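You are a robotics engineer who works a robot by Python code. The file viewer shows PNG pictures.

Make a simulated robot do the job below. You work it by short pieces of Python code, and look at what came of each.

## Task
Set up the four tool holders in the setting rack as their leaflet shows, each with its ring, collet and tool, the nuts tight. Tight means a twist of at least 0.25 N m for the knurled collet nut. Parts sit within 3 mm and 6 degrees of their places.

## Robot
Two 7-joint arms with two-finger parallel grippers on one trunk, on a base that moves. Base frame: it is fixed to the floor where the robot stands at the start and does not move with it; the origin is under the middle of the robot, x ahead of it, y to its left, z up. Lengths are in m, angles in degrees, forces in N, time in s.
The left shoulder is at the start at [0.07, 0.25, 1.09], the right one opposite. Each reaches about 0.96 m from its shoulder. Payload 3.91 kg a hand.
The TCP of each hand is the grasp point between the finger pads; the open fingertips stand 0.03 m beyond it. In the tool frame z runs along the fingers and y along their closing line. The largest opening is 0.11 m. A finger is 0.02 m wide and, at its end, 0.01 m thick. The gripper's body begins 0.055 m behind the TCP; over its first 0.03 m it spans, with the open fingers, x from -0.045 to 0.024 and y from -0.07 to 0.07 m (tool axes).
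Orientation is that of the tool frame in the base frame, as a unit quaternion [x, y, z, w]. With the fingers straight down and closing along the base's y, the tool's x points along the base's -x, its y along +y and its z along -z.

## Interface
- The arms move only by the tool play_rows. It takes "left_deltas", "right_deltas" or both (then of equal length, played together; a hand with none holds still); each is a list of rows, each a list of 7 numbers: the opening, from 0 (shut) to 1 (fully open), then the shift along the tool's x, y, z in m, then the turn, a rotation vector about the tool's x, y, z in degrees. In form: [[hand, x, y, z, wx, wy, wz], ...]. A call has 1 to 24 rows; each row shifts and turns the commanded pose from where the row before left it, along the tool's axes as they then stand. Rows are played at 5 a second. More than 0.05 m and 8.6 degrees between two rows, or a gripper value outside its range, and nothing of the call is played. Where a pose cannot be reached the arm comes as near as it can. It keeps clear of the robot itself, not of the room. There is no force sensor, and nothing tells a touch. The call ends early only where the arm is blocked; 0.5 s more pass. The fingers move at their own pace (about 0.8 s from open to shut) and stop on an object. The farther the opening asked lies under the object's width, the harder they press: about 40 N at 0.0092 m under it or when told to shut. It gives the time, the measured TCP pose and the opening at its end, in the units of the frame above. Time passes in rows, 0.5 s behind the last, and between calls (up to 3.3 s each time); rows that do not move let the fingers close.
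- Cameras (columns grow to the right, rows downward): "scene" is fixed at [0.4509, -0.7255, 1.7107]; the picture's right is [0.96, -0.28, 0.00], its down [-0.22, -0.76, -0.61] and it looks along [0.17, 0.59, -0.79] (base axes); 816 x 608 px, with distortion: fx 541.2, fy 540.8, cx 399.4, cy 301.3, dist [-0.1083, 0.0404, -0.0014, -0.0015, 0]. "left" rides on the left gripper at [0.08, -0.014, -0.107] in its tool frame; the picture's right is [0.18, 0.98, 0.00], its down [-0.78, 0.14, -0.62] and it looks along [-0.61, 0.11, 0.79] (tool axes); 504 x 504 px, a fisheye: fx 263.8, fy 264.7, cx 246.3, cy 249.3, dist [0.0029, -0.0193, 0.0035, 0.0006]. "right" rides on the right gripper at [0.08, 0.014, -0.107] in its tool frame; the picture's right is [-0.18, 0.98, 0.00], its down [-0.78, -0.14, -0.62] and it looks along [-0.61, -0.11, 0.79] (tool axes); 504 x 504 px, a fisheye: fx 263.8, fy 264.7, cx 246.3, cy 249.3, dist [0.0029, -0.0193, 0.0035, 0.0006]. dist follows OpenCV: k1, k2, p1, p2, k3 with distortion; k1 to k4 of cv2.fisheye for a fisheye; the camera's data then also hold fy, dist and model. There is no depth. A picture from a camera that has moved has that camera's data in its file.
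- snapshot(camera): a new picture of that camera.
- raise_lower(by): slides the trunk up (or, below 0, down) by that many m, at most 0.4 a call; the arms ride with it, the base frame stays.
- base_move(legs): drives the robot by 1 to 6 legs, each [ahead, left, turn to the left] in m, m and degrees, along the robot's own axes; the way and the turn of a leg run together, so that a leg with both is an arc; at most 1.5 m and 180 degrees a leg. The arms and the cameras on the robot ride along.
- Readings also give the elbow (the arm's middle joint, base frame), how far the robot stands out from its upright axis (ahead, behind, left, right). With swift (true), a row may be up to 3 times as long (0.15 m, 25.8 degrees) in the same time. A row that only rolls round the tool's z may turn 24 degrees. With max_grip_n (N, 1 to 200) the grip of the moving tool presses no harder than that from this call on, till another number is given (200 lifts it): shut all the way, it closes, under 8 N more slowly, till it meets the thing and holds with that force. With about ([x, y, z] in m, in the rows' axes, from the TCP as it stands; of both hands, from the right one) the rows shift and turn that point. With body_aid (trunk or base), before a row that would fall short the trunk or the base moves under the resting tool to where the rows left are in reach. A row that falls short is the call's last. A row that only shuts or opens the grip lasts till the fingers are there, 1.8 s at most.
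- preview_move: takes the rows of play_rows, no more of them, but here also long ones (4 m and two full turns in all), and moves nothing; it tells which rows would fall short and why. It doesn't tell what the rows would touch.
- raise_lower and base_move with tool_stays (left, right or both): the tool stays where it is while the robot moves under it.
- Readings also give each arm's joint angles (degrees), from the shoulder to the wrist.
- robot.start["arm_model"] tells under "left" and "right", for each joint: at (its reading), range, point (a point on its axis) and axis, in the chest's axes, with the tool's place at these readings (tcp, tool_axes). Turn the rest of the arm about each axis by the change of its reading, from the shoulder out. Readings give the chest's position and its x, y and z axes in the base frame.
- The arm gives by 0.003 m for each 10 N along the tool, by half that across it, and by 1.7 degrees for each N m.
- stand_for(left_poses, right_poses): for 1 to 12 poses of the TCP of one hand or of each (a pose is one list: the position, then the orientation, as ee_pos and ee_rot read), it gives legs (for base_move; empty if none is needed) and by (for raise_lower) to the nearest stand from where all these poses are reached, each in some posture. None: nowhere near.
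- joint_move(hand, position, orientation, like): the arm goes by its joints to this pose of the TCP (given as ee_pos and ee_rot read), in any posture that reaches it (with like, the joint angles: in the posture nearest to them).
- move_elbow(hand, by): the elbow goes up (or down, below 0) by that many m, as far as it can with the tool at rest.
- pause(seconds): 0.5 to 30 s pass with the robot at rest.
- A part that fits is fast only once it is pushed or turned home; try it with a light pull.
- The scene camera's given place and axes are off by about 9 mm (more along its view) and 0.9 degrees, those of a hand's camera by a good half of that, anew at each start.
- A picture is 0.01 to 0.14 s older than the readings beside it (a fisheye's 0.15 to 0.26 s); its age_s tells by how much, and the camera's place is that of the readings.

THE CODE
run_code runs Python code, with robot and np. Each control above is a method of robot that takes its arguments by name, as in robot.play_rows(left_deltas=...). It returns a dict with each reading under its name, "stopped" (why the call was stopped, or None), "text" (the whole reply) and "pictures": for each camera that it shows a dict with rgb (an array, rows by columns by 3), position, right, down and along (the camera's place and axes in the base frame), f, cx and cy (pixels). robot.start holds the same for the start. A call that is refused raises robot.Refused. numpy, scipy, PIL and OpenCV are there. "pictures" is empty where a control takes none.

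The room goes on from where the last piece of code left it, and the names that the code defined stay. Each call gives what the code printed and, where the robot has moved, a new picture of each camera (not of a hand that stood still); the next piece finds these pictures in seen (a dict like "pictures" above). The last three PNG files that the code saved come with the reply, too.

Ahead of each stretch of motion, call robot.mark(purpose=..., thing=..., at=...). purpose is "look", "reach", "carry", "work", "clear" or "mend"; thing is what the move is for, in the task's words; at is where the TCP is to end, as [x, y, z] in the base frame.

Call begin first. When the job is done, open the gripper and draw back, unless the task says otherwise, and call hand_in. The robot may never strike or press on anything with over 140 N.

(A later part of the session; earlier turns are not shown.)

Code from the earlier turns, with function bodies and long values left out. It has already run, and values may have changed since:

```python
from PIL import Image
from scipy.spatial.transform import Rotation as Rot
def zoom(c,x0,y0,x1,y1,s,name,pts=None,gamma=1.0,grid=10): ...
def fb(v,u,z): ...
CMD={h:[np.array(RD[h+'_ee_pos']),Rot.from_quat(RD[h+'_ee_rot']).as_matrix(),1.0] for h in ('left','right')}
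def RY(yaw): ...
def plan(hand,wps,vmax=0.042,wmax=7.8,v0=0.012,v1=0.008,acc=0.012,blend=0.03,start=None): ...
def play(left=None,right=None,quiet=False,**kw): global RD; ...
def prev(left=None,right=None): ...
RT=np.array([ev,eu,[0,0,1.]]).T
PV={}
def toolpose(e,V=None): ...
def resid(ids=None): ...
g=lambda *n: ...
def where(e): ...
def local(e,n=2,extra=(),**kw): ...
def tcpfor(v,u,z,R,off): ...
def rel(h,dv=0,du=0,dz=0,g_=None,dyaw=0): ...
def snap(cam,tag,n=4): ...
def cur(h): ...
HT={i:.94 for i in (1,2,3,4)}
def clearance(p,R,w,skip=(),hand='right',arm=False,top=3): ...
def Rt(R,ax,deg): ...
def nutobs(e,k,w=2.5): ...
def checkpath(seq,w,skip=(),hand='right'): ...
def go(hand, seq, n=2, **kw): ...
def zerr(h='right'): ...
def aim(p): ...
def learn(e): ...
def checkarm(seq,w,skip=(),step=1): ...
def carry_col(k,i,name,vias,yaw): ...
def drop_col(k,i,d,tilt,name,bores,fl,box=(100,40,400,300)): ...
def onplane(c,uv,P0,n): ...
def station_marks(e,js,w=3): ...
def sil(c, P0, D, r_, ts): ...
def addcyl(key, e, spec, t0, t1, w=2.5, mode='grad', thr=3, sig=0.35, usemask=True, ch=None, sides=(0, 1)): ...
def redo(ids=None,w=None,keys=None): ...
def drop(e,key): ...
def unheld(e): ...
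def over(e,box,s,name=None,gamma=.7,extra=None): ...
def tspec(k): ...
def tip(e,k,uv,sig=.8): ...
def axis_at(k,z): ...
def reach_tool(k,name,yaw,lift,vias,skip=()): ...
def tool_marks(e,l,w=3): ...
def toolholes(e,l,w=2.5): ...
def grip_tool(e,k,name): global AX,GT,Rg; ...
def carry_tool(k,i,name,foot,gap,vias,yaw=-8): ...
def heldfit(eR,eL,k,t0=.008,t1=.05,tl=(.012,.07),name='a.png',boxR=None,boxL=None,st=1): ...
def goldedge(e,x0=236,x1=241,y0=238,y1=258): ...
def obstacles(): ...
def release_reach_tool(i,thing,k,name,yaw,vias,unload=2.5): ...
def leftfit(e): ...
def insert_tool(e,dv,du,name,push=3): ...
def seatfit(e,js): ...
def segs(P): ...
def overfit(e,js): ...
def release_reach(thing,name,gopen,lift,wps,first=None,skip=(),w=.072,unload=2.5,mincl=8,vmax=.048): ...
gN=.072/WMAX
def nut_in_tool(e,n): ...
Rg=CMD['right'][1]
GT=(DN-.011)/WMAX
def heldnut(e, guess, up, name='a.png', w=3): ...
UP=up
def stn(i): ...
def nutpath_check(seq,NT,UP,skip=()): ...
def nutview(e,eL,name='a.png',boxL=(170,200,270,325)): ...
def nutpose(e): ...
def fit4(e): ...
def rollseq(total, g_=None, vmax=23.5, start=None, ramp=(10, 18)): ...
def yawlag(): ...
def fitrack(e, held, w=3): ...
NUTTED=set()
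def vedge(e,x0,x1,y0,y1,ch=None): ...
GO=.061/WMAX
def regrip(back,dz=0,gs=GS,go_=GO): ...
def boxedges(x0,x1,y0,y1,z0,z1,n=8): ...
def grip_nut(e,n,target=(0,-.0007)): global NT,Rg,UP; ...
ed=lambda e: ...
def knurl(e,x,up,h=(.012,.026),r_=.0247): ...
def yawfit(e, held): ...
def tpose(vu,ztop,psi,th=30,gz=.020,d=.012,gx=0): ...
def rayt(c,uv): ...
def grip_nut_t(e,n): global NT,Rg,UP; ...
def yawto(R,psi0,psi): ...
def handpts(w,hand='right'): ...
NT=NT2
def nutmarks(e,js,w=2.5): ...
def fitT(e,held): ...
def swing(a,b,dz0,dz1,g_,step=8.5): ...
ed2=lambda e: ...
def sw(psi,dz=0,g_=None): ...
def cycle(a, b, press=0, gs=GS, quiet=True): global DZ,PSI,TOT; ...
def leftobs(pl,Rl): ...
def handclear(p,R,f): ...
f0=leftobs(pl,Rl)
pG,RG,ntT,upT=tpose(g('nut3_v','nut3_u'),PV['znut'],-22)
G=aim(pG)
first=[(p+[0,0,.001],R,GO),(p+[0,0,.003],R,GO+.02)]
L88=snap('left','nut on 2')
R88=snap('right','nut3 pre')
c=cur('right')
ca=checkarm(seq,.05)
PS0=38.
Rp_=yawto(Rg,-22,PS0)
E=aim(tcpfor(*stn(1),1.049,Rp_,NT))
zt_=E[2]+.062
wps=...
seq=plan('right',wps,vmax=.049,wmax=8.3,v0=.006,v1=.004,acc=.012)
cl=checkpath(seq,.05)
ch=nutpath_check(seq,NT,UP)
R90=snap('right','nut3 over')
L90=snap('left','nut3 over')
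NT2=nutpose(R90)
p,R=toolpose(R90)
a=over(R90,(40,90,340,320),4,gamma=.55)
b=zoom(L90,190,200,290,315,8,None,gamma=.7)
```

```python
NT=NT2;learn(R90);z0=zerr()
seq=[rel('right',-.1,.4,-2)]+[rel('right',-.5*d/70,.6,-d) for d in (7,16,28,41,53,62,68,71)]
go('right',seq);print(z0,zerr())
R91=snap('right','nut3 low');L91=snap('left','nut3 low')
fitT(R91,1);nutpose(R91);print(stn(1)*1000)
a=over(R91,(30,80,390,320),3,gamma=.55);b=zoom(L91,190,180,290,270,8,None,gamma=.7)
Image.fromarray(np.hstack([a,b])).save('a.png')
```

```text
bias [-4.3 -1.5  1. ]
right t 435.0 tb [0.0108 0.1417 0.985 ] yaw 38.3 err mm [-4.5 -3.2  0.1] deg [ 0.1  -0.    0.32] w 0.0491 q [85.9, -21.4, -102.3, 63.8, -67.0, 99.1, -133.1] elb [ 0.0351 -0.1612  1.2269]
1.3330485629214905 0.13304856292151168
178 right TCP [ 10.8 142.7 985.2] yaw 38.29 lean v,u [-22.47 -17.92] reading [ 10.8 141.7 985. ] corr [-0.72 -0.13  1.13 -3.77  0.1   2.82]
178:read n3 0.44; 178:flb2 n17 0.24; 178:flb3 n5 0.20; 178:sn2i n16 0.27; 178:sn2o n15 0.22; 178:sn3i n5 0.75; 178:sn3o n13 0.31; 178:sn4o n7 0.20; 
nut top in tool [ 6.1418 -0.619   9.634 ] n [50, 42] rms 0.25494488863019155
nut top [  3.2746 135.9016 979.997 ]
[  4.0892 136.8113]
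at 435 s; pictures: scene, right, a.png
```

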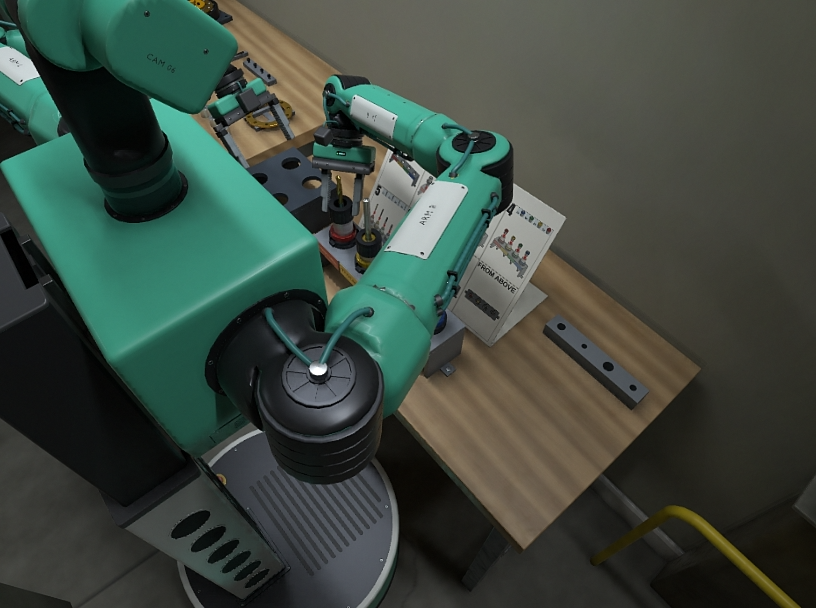

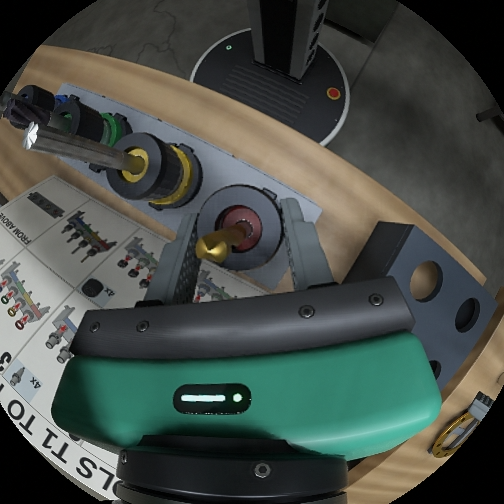

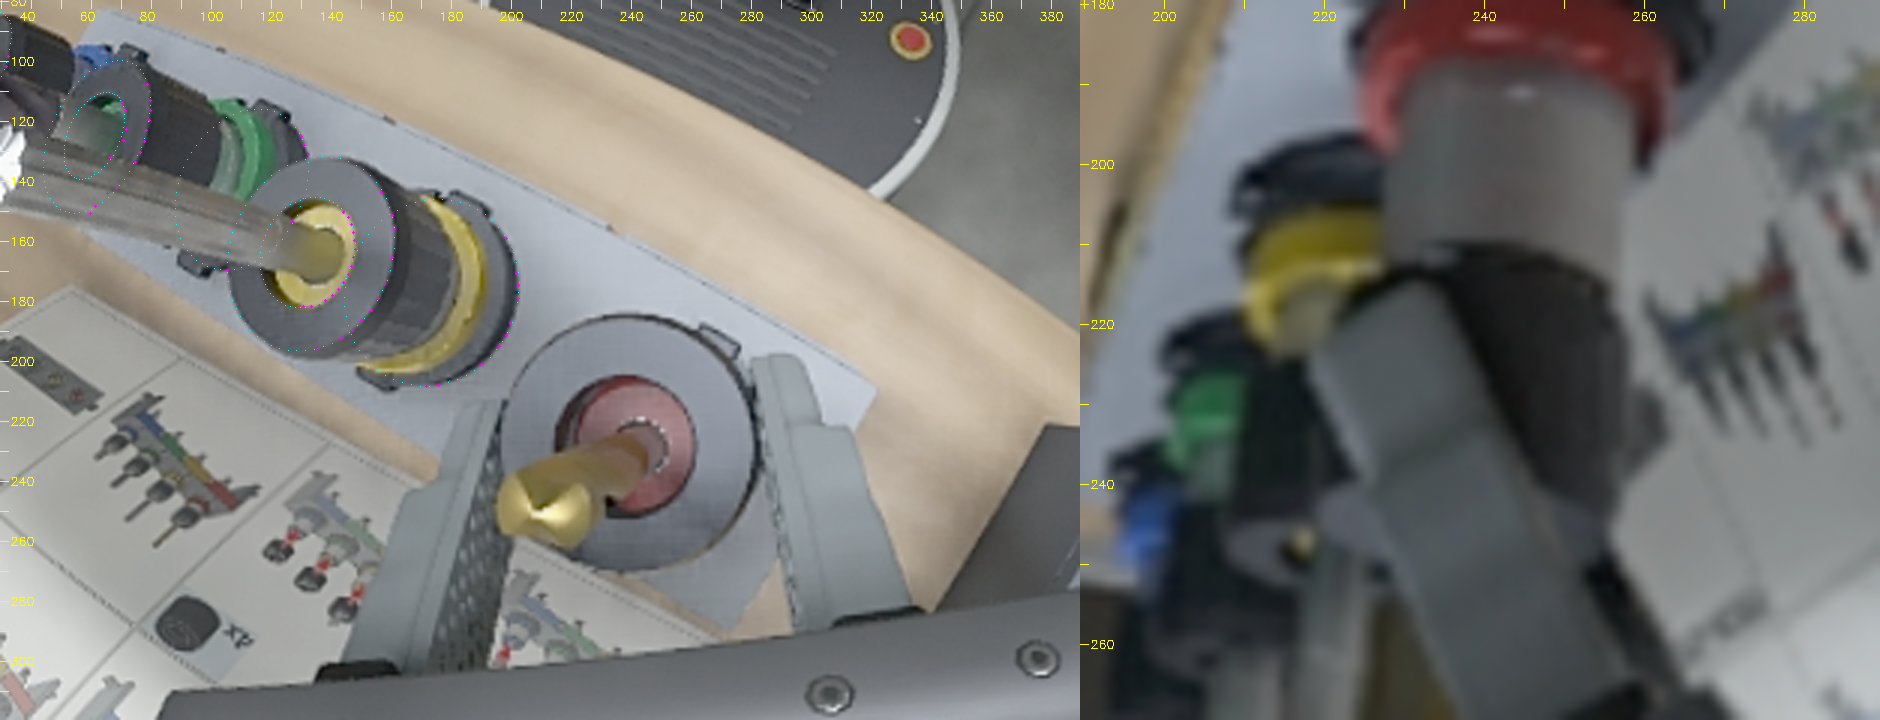

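```python
z0=zerr()
seq=[rel('right',.5,.6,-1.2)]+[rel('right',.75,.9,-d) for d in (4,7.5,11,14,16.5,18.2,19)]
go('right',seq);print(z0,zerr())
R92=snap('right','nut3 on');L92=snap('left','nut3 on')
fitT(R92,1);x=nutpose(R92)
a=over(R92,(30,80,390,320),3,gamma=.55);b=zoom(L92,190,180,290,270,8,None,gamma=.7)
Image.fromarray(np.hstack([a,b])).save('a.png')
P0,R0s=CMD['right'][0].copy(),CMD['right'][1].copy();AXC=P0+R0s@NT
hx=np.cross([0,1.,0],UP);hx*=np.sign(hx[0])/np.linalg.norm(hx)
OFF={-37:(.4,-.8,.8),38:(0,0,0)}
def sw(psi,dz=0,g_=None):
    Q=Rot.from_euler('z',psi-PS0,degrees=True).as_matrix();ks=sorted(OFF);h,y,z_=[np.interp(psi,ks,[OFF[k][i] for k in ks]) for i in range(3)]
    R_=Q@R0s;return (AXC+Q@(P0-AXC)+np.array([0,0,(dz+z_)/1000])+R_@(hx*h+np.array([0,y,0]))/1000,R_,GT if g_ is None else g_)
b_=toolpose(R92)[0]-P0
for psi in (40,0,-35,-37):
    p_,R_,_=sw(psi,-4);print(psi,clearance(p_+b_,R_,.062,skip=('holder1',),top=3,arm=True))
prev(right=swing(38,-37,0,0,GT)+swing(-37,40,0,-2,GT))
```

```text
right t 437.1 tb [0.0126 0.1439 0.9683] yaw 38.2 err mm [-3.4 -2.   2.4] deg [-0.08  0.02  0.23] w 0.0491 q [84.3, -22.0, -103.4, 62.0, -68.0, 98.4, -134.2] elb [ 0.0316 -0.1609  1.2144]
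0.13304856292151168 2.4330485629215914
180 right TCP [ 12.1 143.7 969. ] yaw 38.10 lean v,u [-22.56 -17.88] reading [ 12.6 143.9 968.3] corr [-0.03  0.96 -0.17 -1.6  -0.04 -1.91]
180:read n3 0.56; 180:flb2 n17 0.24; 180:sn2i n17 0.24; 180:sn2o n15 0.18; 180:sn3i n9 0.70; 180:sn3o n12 0.26; 
nut top in tool [ 6.2151 -0.5692  9.5482] n [52, 41] rms 0.27611304284364785
nut top [  4.5001 136.9444 963.8862]
40 ([(12, 'body', 'tool1'), (26, 'finger', 'tool1'), (28, 'finger', 'holder2')], [84.0, -23.0, -104.0, 60.0, -69.0, 99.0, -137.0], np.float64(0.0))
0 ([(12, 'body', 'tool1'), (17, 'finger', 'holder2'), (26, 'finger', 'tool1')], [83.0, -12.0, -101.0, 71.0, -63.0, 83.0, -101.0], np.float64(0.0))
-35 ([(11, 'body', 'tool2'), (12, 'body', 'tool1'), (14, 'finger', 'holder2')], [85.0, -3.0, -103.0, 85.0, -66.0, 62.0, -66.0], np.float64(0.0))
-37 ([(9, 'body', 'tool2'), (12, 'body', 'tool1'), (15, 'finger', 'holder2')], [85.0, -3.0, -103.0, 86.0, -67.0, 61.0, -64.0], np.float64(0.0))
right 20 every row is in reach
at 437 s; pictures: scene, right, a.png
```

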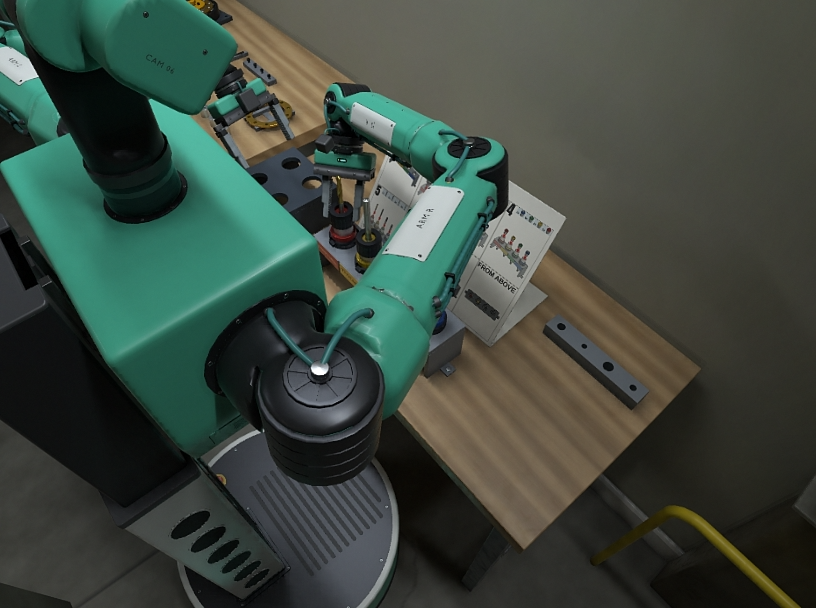

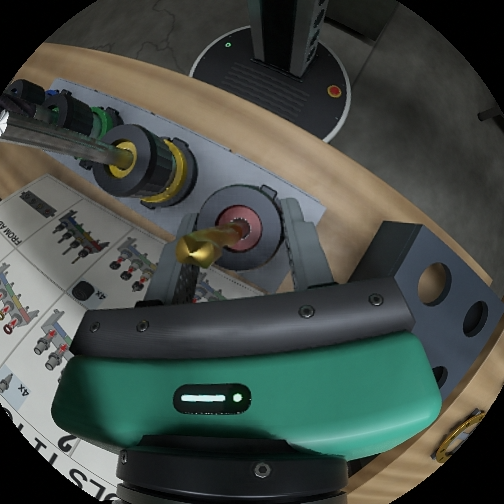

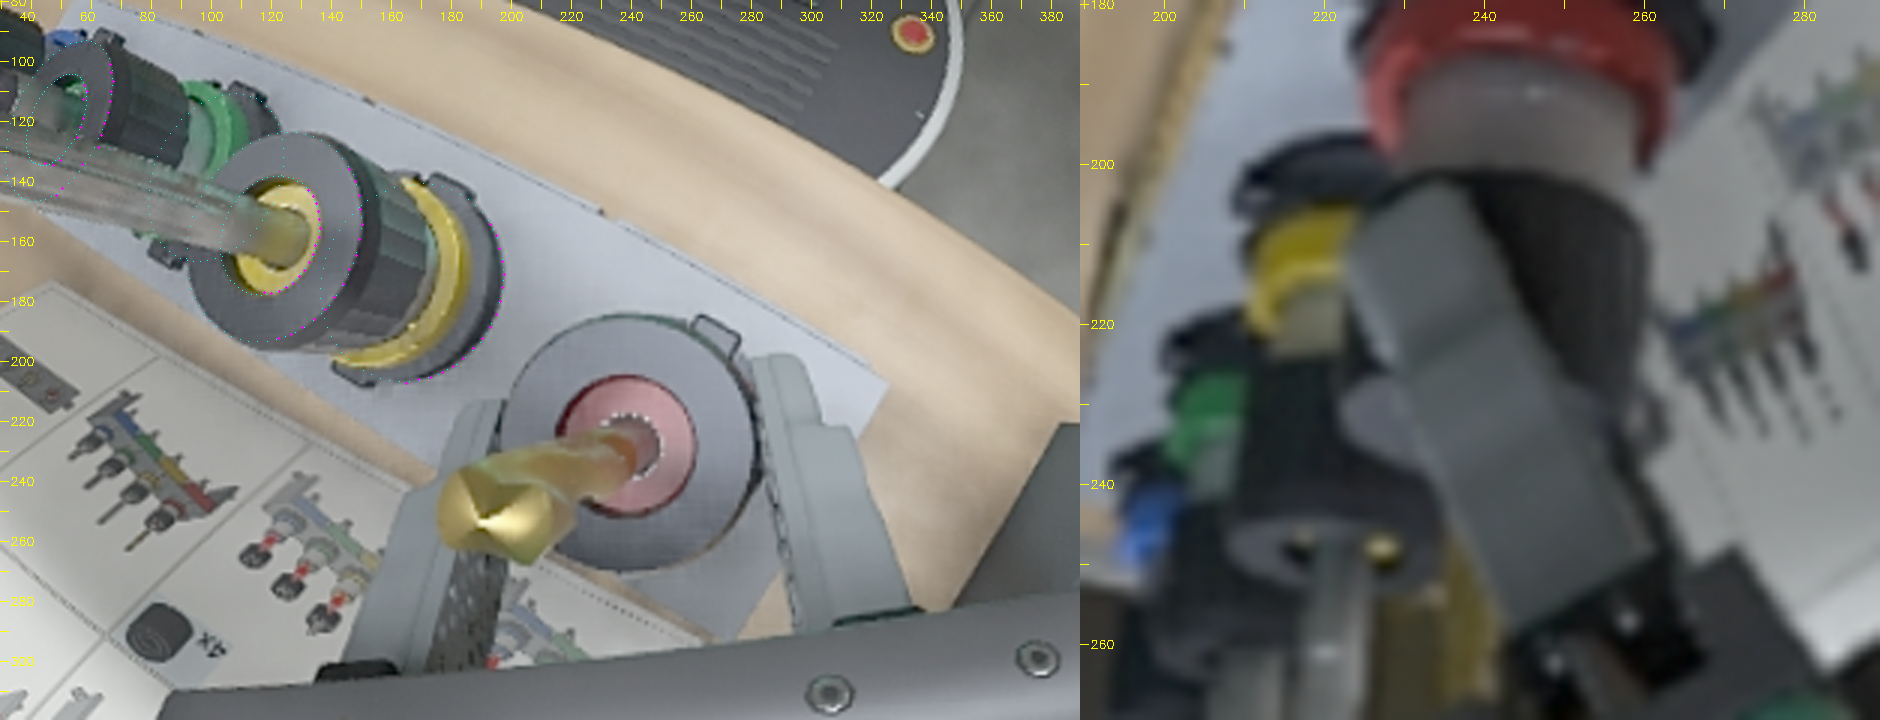

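```python
A1,B1=38.,-38.7
robot.mark(purpose='work',thing='collet nut',at=list(sw(B1)[0]+b_))
DZ=2.7
play(right=swing(A1,B1,0,0,GT));TOT=A1-B1;print('lag',yawlag(),zerr())
L93=snap('left','nut3 turn')
play(right=[sw(B1,DZ,GT),sw(B1,DZ,GO),sw(B1,DZ,GO)],quiet=True);print('lag',yawlag(),zerr())
R93=snap('right','nut3 open');xa=heldnut(R93,NT,UP,None)
go('right',swing(B1,A1,DZ,DZ,GO),n=1);print('lag',yawlag(),zerr());PSI=A1
R94=snap('right','nut3 open');L94=snap('left','nut3 open');xb=heldnut(R94,NT,UP,None)
for x in (xa,xb): print('h,y,up',(x-NT)@hx*1000,(x-NT)[1]*1000,(x-NT)@UP*1000)
ed1=lambda e:(round(vedge(e,241,249,196,206),2),round(vedge(e,240,250,181,186),2))
print(ed1(L92),ed1(L93),ed1(L94))
a=zoom(R93,150,150,330,300,5,None,gamma=.55);b=zoom(R94,150,150,330,300,5,None,gamma=.55)
Image.fromarray(np.hstack([a,b])).save('a.png')
```

```text
right t 439.6 tb [0.0134 0.1301 0.9683] yaw -38.4 err mm [-2.5 -2.9  1.6] deg [0.21 0.06 0.24] w 0.0491 q [86.0, -2.2, -103.1, 87.6, -67.0, 59.5, -60.9] elb [ 0.0692 -0.2917  1.2186]
lag 0.23958369090257356 1.6313262807524653
lag 0.16352995104294316 0.5313262807524755
nut top in tool [ 6.3776  0.3742 10.0492] n [50, 47] rms 0.37820340555066984
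right t 443.1 tb [0.0131 0.1416 0.9694] yaw 38.0 err mm [-3.  -4.2  0.8] deg [-0.39  0.22  0.02] w 0.0611 q [84.5, -22.1, -103.8, 61.9, -67.4, 98.3, -134.3] elb [ 0.0325 -0.158   1.2184]
lag 0.024090320844012324 0.8330485629215456
nut top in tool [ 5.3904 -0.3971 10.4308] n [55, 45] rms 0.3738689450325408
h,y,up 0.4448774966895891 1.0011164507236074 -0.4286169003615537
h,y,up -0.2227767948902845 0.22981792645517599 -1.2520617994804728
(np.float64(200.65), np.float64(183.6)) (np.float64(200.51), np.float64(183.15)) (np.float64(200.91), np.float64(183.91))
at 443 s; pictures: scene, right, a.png
```

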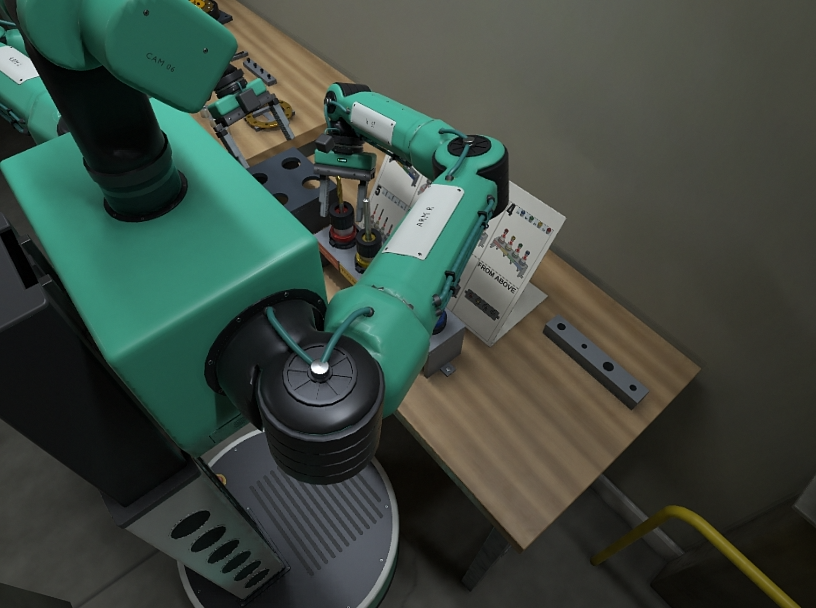

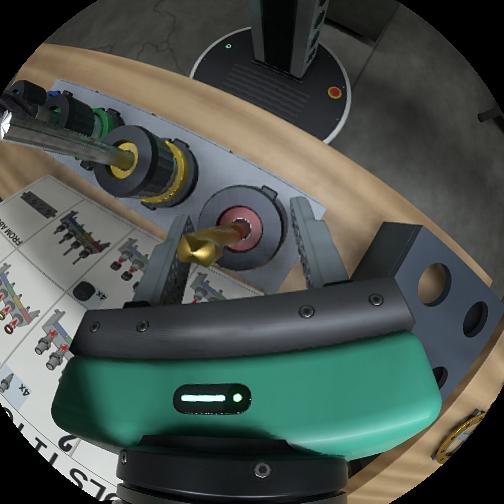

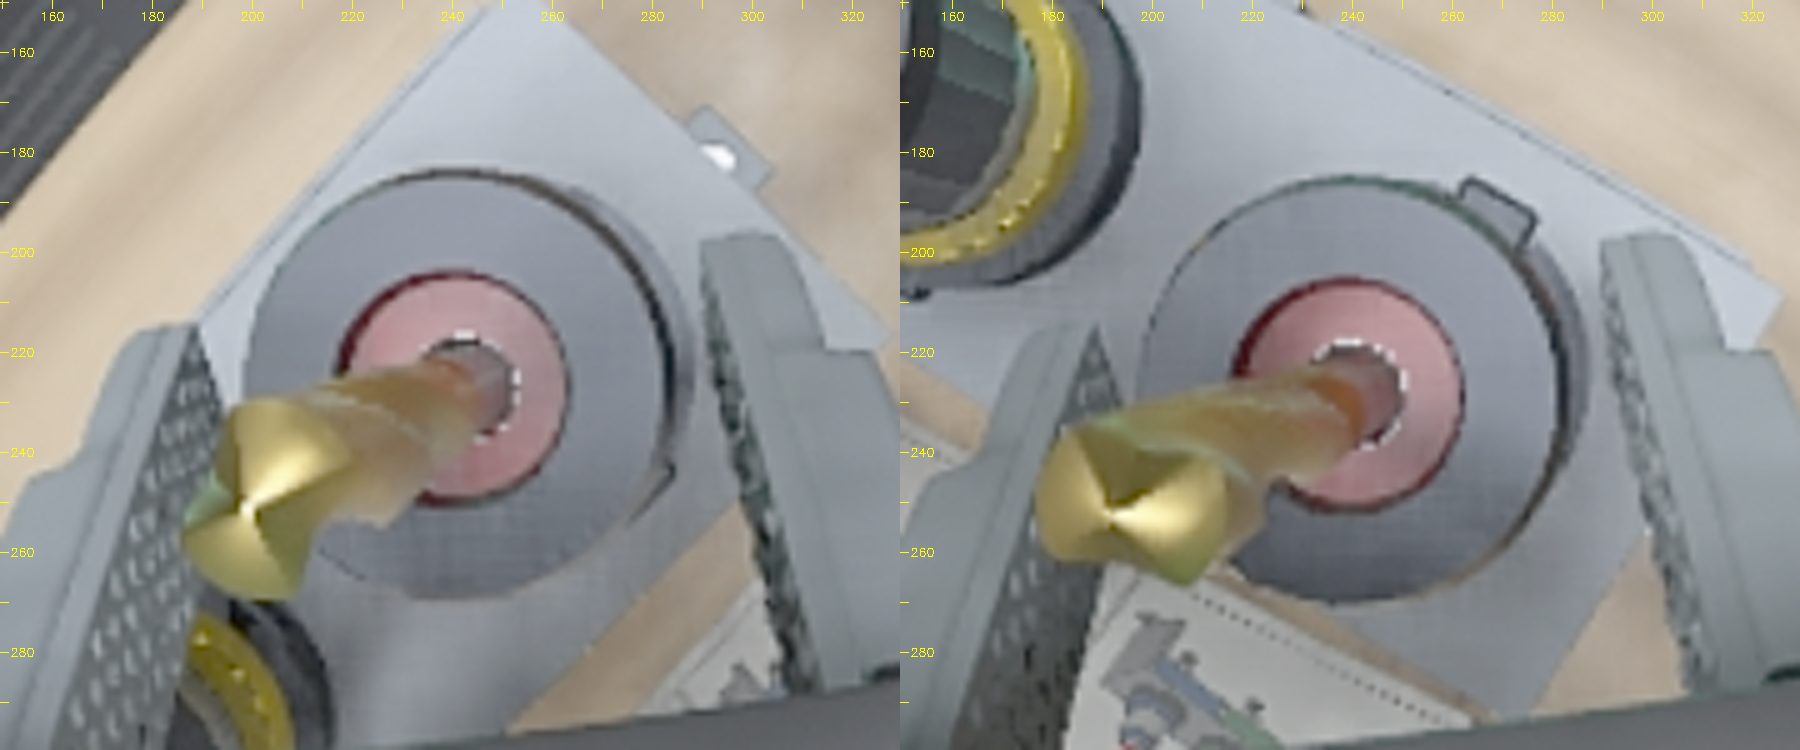

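```python
OFF={-37:(.8,.2,.6),38:(-.2,.2,-.6)}
for i in range(4):
    cycle(A1,B1,press=1.5 if i<2 else 0,quiet=i<3);L95=snap('left','nut3 turn',2);print(ed1(L95))
    assert yawlag()<.95
R95=snap('right','nut3 turn');a=zoom(R95,140,130,340,330,5,None,gamma=.55);b=zoom(L95,190,165,290,290,8,None,gamma=.7);Image.fromarray(np.hstack([a,b])).save('a.png')
```

```text
153.4 lag 0.08 zerr -0.6 w 0.0494 t 446.0 [ 0.798 -0.326  1.223]
(np.float64(200.15), np.float64(182.94))
230.10000000000002 lag 0.33 zerr -2.3 w 0.0496 t 452.4 [ 0.795 -0.324  1.22 ]
(np.float64(200.13), np.float64(183.19))
306.8 lag 0.13 zerr -1.7 w 0.0490 t 458.1 [ 0.797 -0.326  1.221]
(np.float64(199.6), np.float64(183.01))
right t 463.8 tb [0.0127 0.1314 0.9655] yaw -38.2 err mm [-3.6 -2.5 -2.4] deg [ 0.11 -0.06  0.39] w 0.0495 q [85.8, -2.3, -103.3, 87.2, -67.2, 59.4, -61.2] elb [ 0.0679 -0.293   1.2207]
383.5 lag 0.39 zerr -2.4 w 0.0495 t 463.8 [ 0.797 -0.327  1.221]
(np.float64(199.38), np.float64(183.05))
at 464 s; pictures: scene, right, a.png
```

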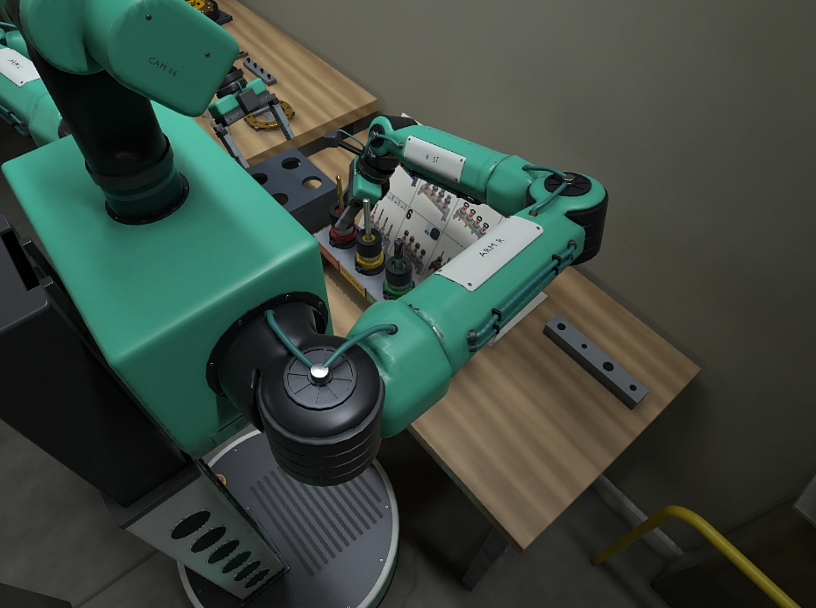

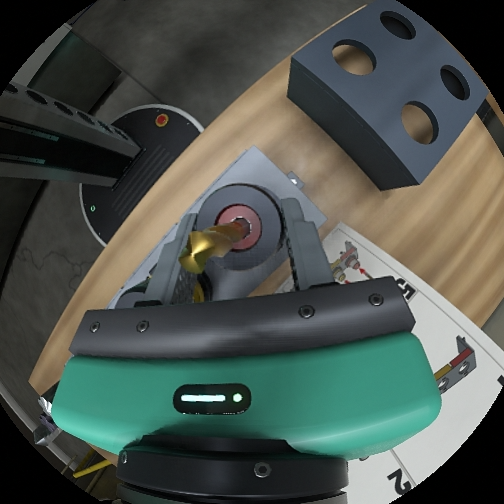

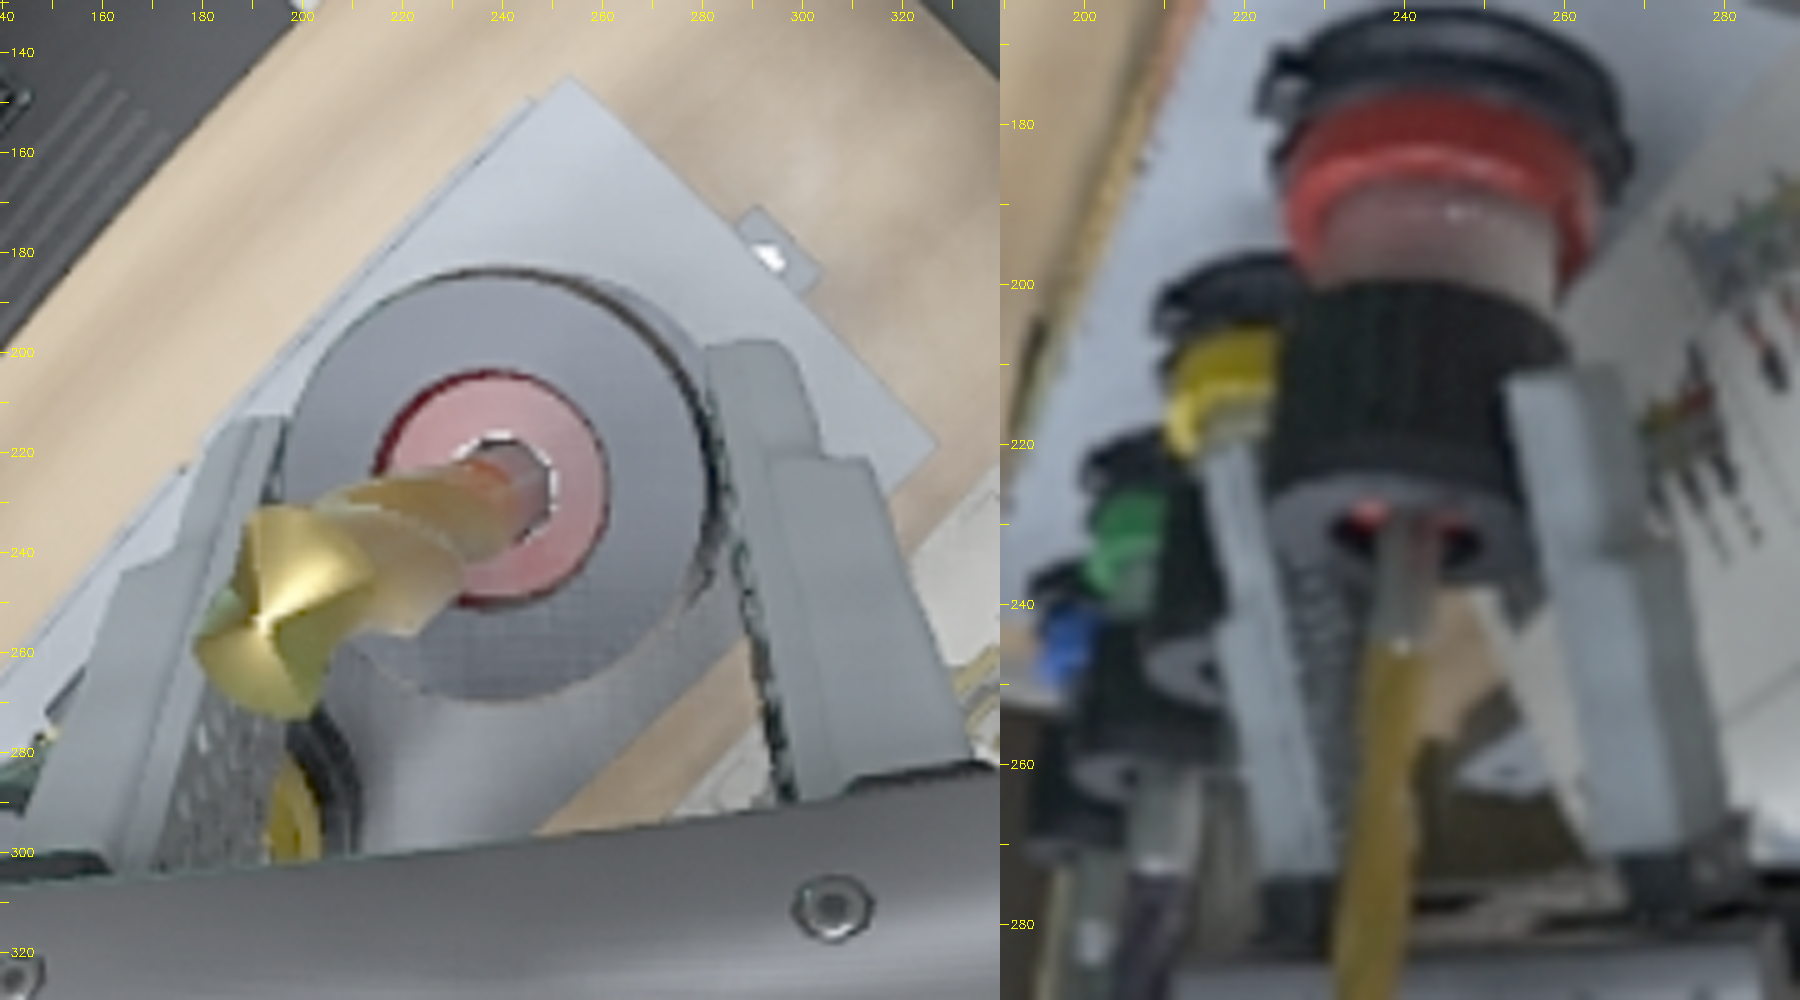

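```python
OFF={-37:(.8,.2,-.2),38:(-.2,.2,-.6)}
while TOT<1070:
    cycle(A1,B1)
    if yawlag()>.95: break
L96=snap('left','nut3 turn');print(ed1(L96));R96=snap('right','nut3 turn')
a=zoom(R96,140,130,340,330,5,None,gamma=.55);b=zoom(L96,190,165,290,290,8,None,gamma=.7);Image.fromarray(np.hstack([a,b])).save('a.png')
```

```text
460.2 lag 0.39 zerr -2.6 w 0.0482 t 469.6 [ 0.795 -0.327  1.215]
536.9 lag 0.28 zerr -1.1 w 0.0498 t 475.3 [ 0.798 -0.325  1.218]
613.6 lag 0.30 zerr -0.3 w 0.0486 t 481.0 [ 0.797 -0.324  1.214]
690.3000000000001 lag 0.21 zerr -0.0 w 0.0498 t 486.6 [ 0.797 -0.324  1.214]
767.0000000000001 lag 0.33 zerr -0.2 w 0.0489 t 492.3 [ 0.799 -0.325  1.219]
843.7000000000002 lag 0.04 zerr 0.8 w 0.0495 t 498.1 [ 0.799 -0.322  1.217]
920.4000000000002 lag 0.44 zerr 0.8 w 0.0495 t 503.9 [ 0.799 -0.325  1.22 ]
997.1000000000003 lag 0.17 zerr 1.2 w 0.0490 t 509.6 [ 0.795 -0.326  1.216]
1073.8000000000002 lag 0.05 zerr 1.6 w 0.0495 t 515.7 [ 0.795 -0.325  1.219]
(np.float64(197.15), np.float64(183.14))
at 516 s; pictures: scene, a.png
```

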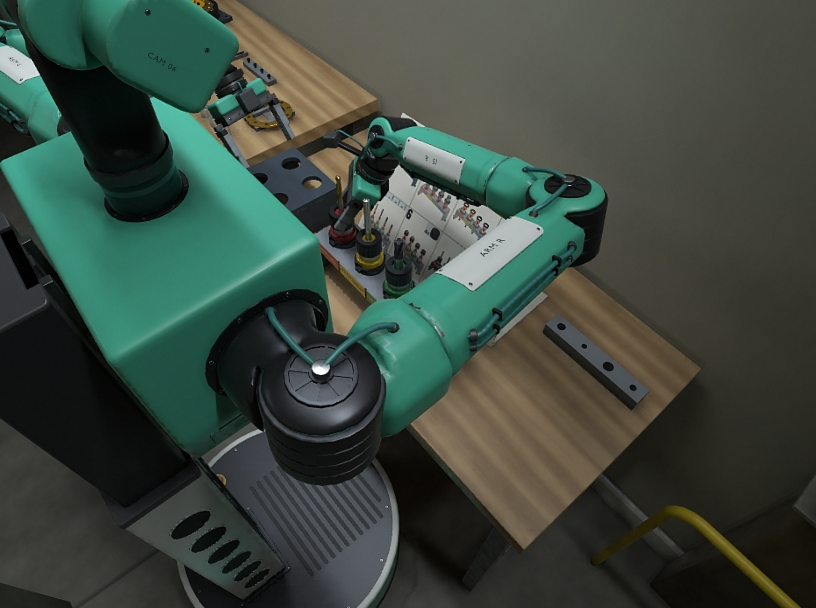

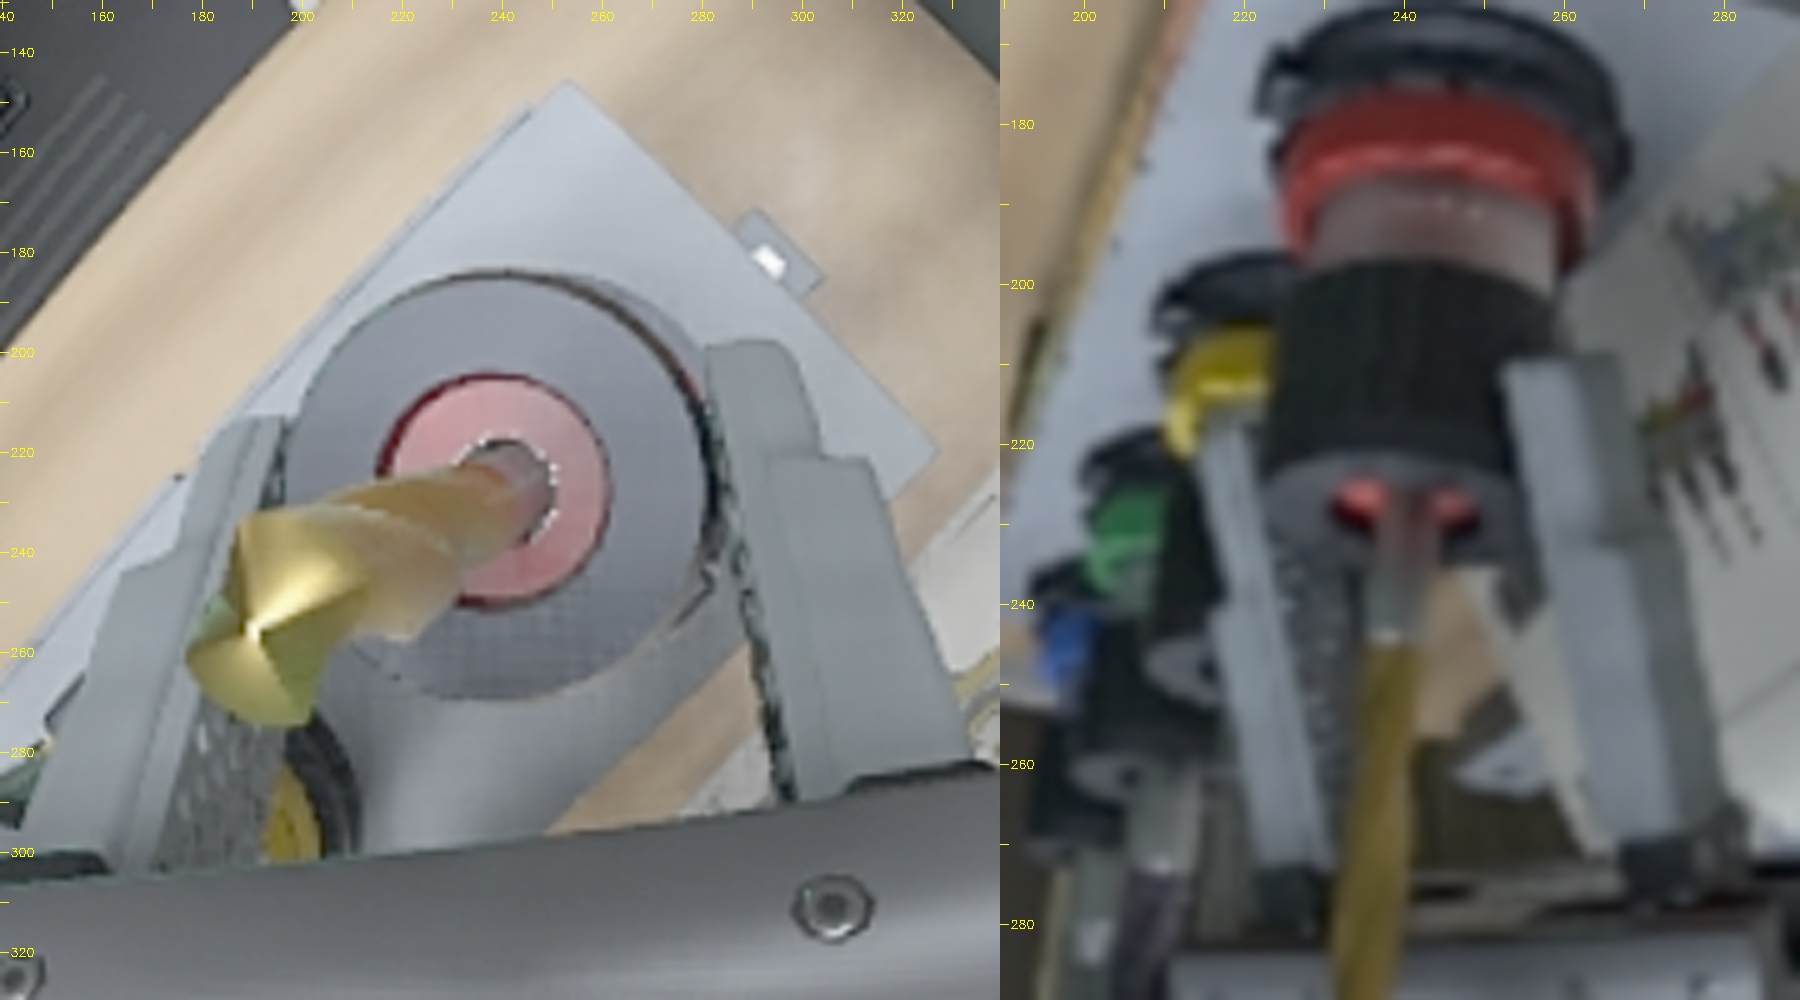

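```python
cycle(A1,B1,gs=GT,quiet=False)
L97=snap('left','nut3 turn');print(ed1(L97));R97=snap('right','nut3 turn')
a=zoom(R97,140,130,340,330,5,None,gamma=.55);b=zoom(L97,190,165,290,290,8,None,gamma=.7);Image.fromarray(np.hstack([a,b])).save('a.png')
```

```text
right t 521.4 tb [0.0121 0.1317 0.9649] yaw -37.1 err mm [-4.2 -2.3  1. ] deg [-0.    0.15  1.63] w 0.0482 q [85.2, -2.7, -102.9, 86.7, -67.3, 60.5, -62.3] elb [ 0.0667 -0.2881  1.2152]
1150.5000000000002 lag 1.63 zerr 1.0 w 0.0482 t 521.4 [ 0.794 -0.323  1.215]
(np.float64(197.18), np.float64(183.25))
at 521 s; pictures: scene, a.png
```

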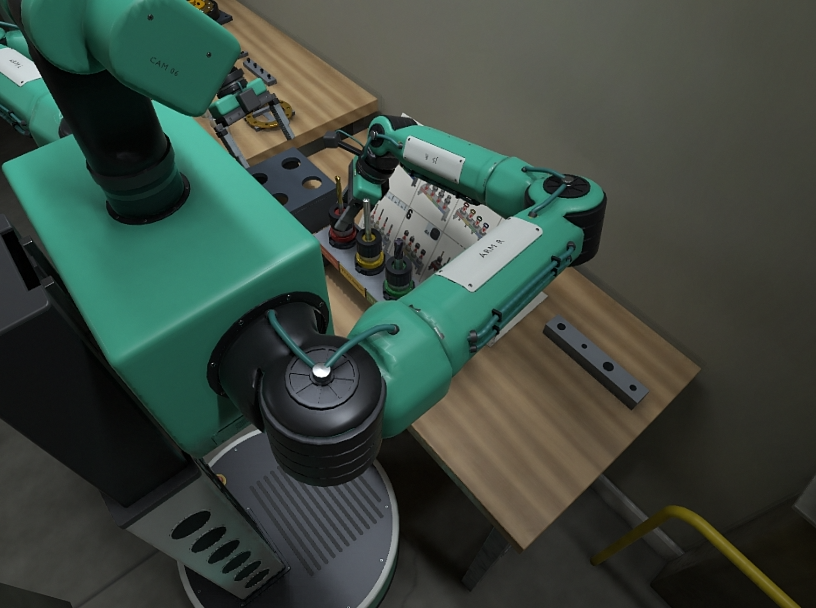

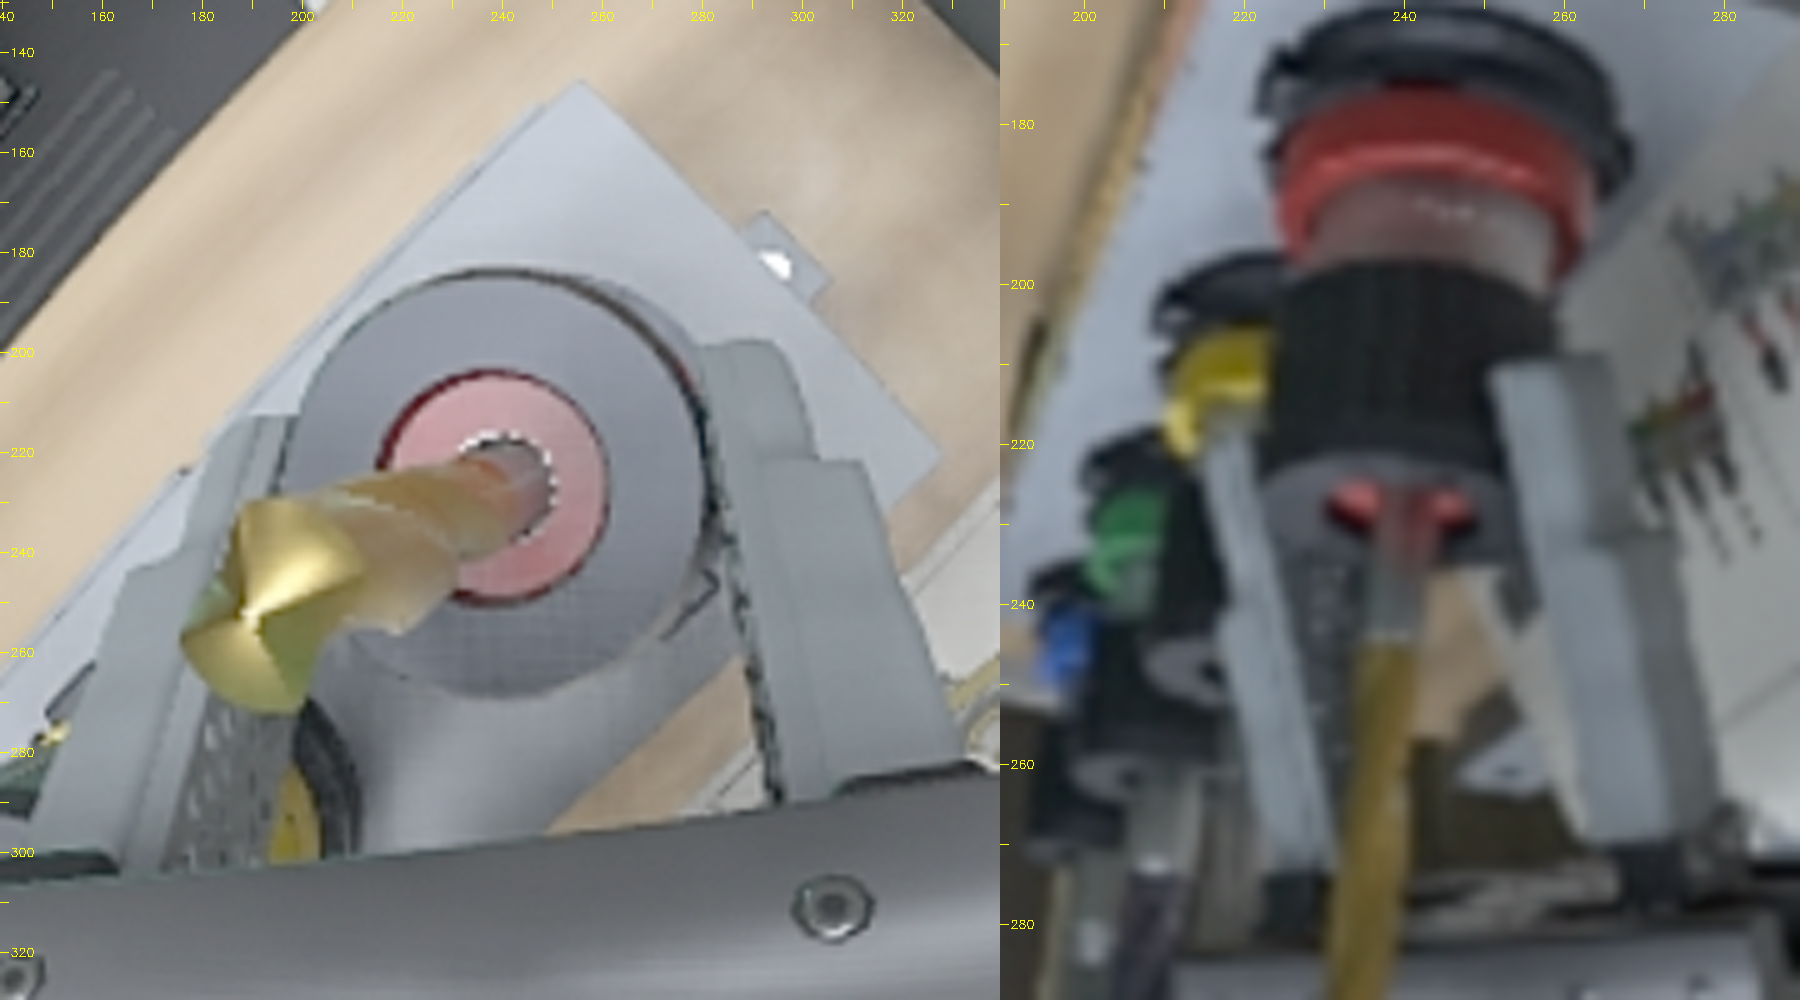

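```python
NUTTED.add(1);HT[1]=.96
p,R,_=CMD['right']
first=[(p,R,GO),(p+[0,0,.002],R,GO+.02)]
Fp=fb(-.01,-.27,1.15);FR=Rt(RY(-10),'y',15)
first_,seq,cl,ca=release_reach('collet nut','',GO+.02,1.13,[(fb(.0,-.05,1.15),Rt(RY(-25),'y',24),.8,.1),(Fp,FR,1.0)],first=first,skip=('holder1',))
assert cl[0]>=7 and ca[0][0]>15
robot.mark(purpose='clear',thing='collet nut',at=list(Fp));play(right=first,quiet=True);go('right',seq)
R98=snap('right','end');L98=snap('left','end');S98=snap('scene','end')
a=zoom(S98,300,100,580,380,4,None,gamma=.7);Image.fromarray(a).save('a.png')
b=zoom(L98,175,150,295,315,7,None,gamma=.7);Image.fromarray(b).save('b.png')
c_=zoom(R98,270,90,490,290,6,None,gamma=.7);Image.fromarray(c_).save('c.png')
```

```text
15 [13, 13, 21, 23, 59, 53, 61, 64, 85, 97, 106, 105, 110, 118, 122] (13, 'body', 'tool1') ((71, 'tool2', 0), [103.0, 52.0, -91.0, 127.0, -63.0, 94.0, -94.0], array([-0.0741, -0.631 ,  1.3134]))
right 17 every row is in reach
right t 527.1 tb [-0.0125 -0.271   1.1515] yaw -9.7 err mm [-2.5 -1.   1.5] deg [ 0.05 -0.07  0.29] w 0.11 q [102.3, 52.9, -89.6, 128.2, -63.1, 94.3, -93.3] elb [-0.0713 -0.6325  1.3108]
at 527 s; pictures: scene, right, a.png, b.png, c.png
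```

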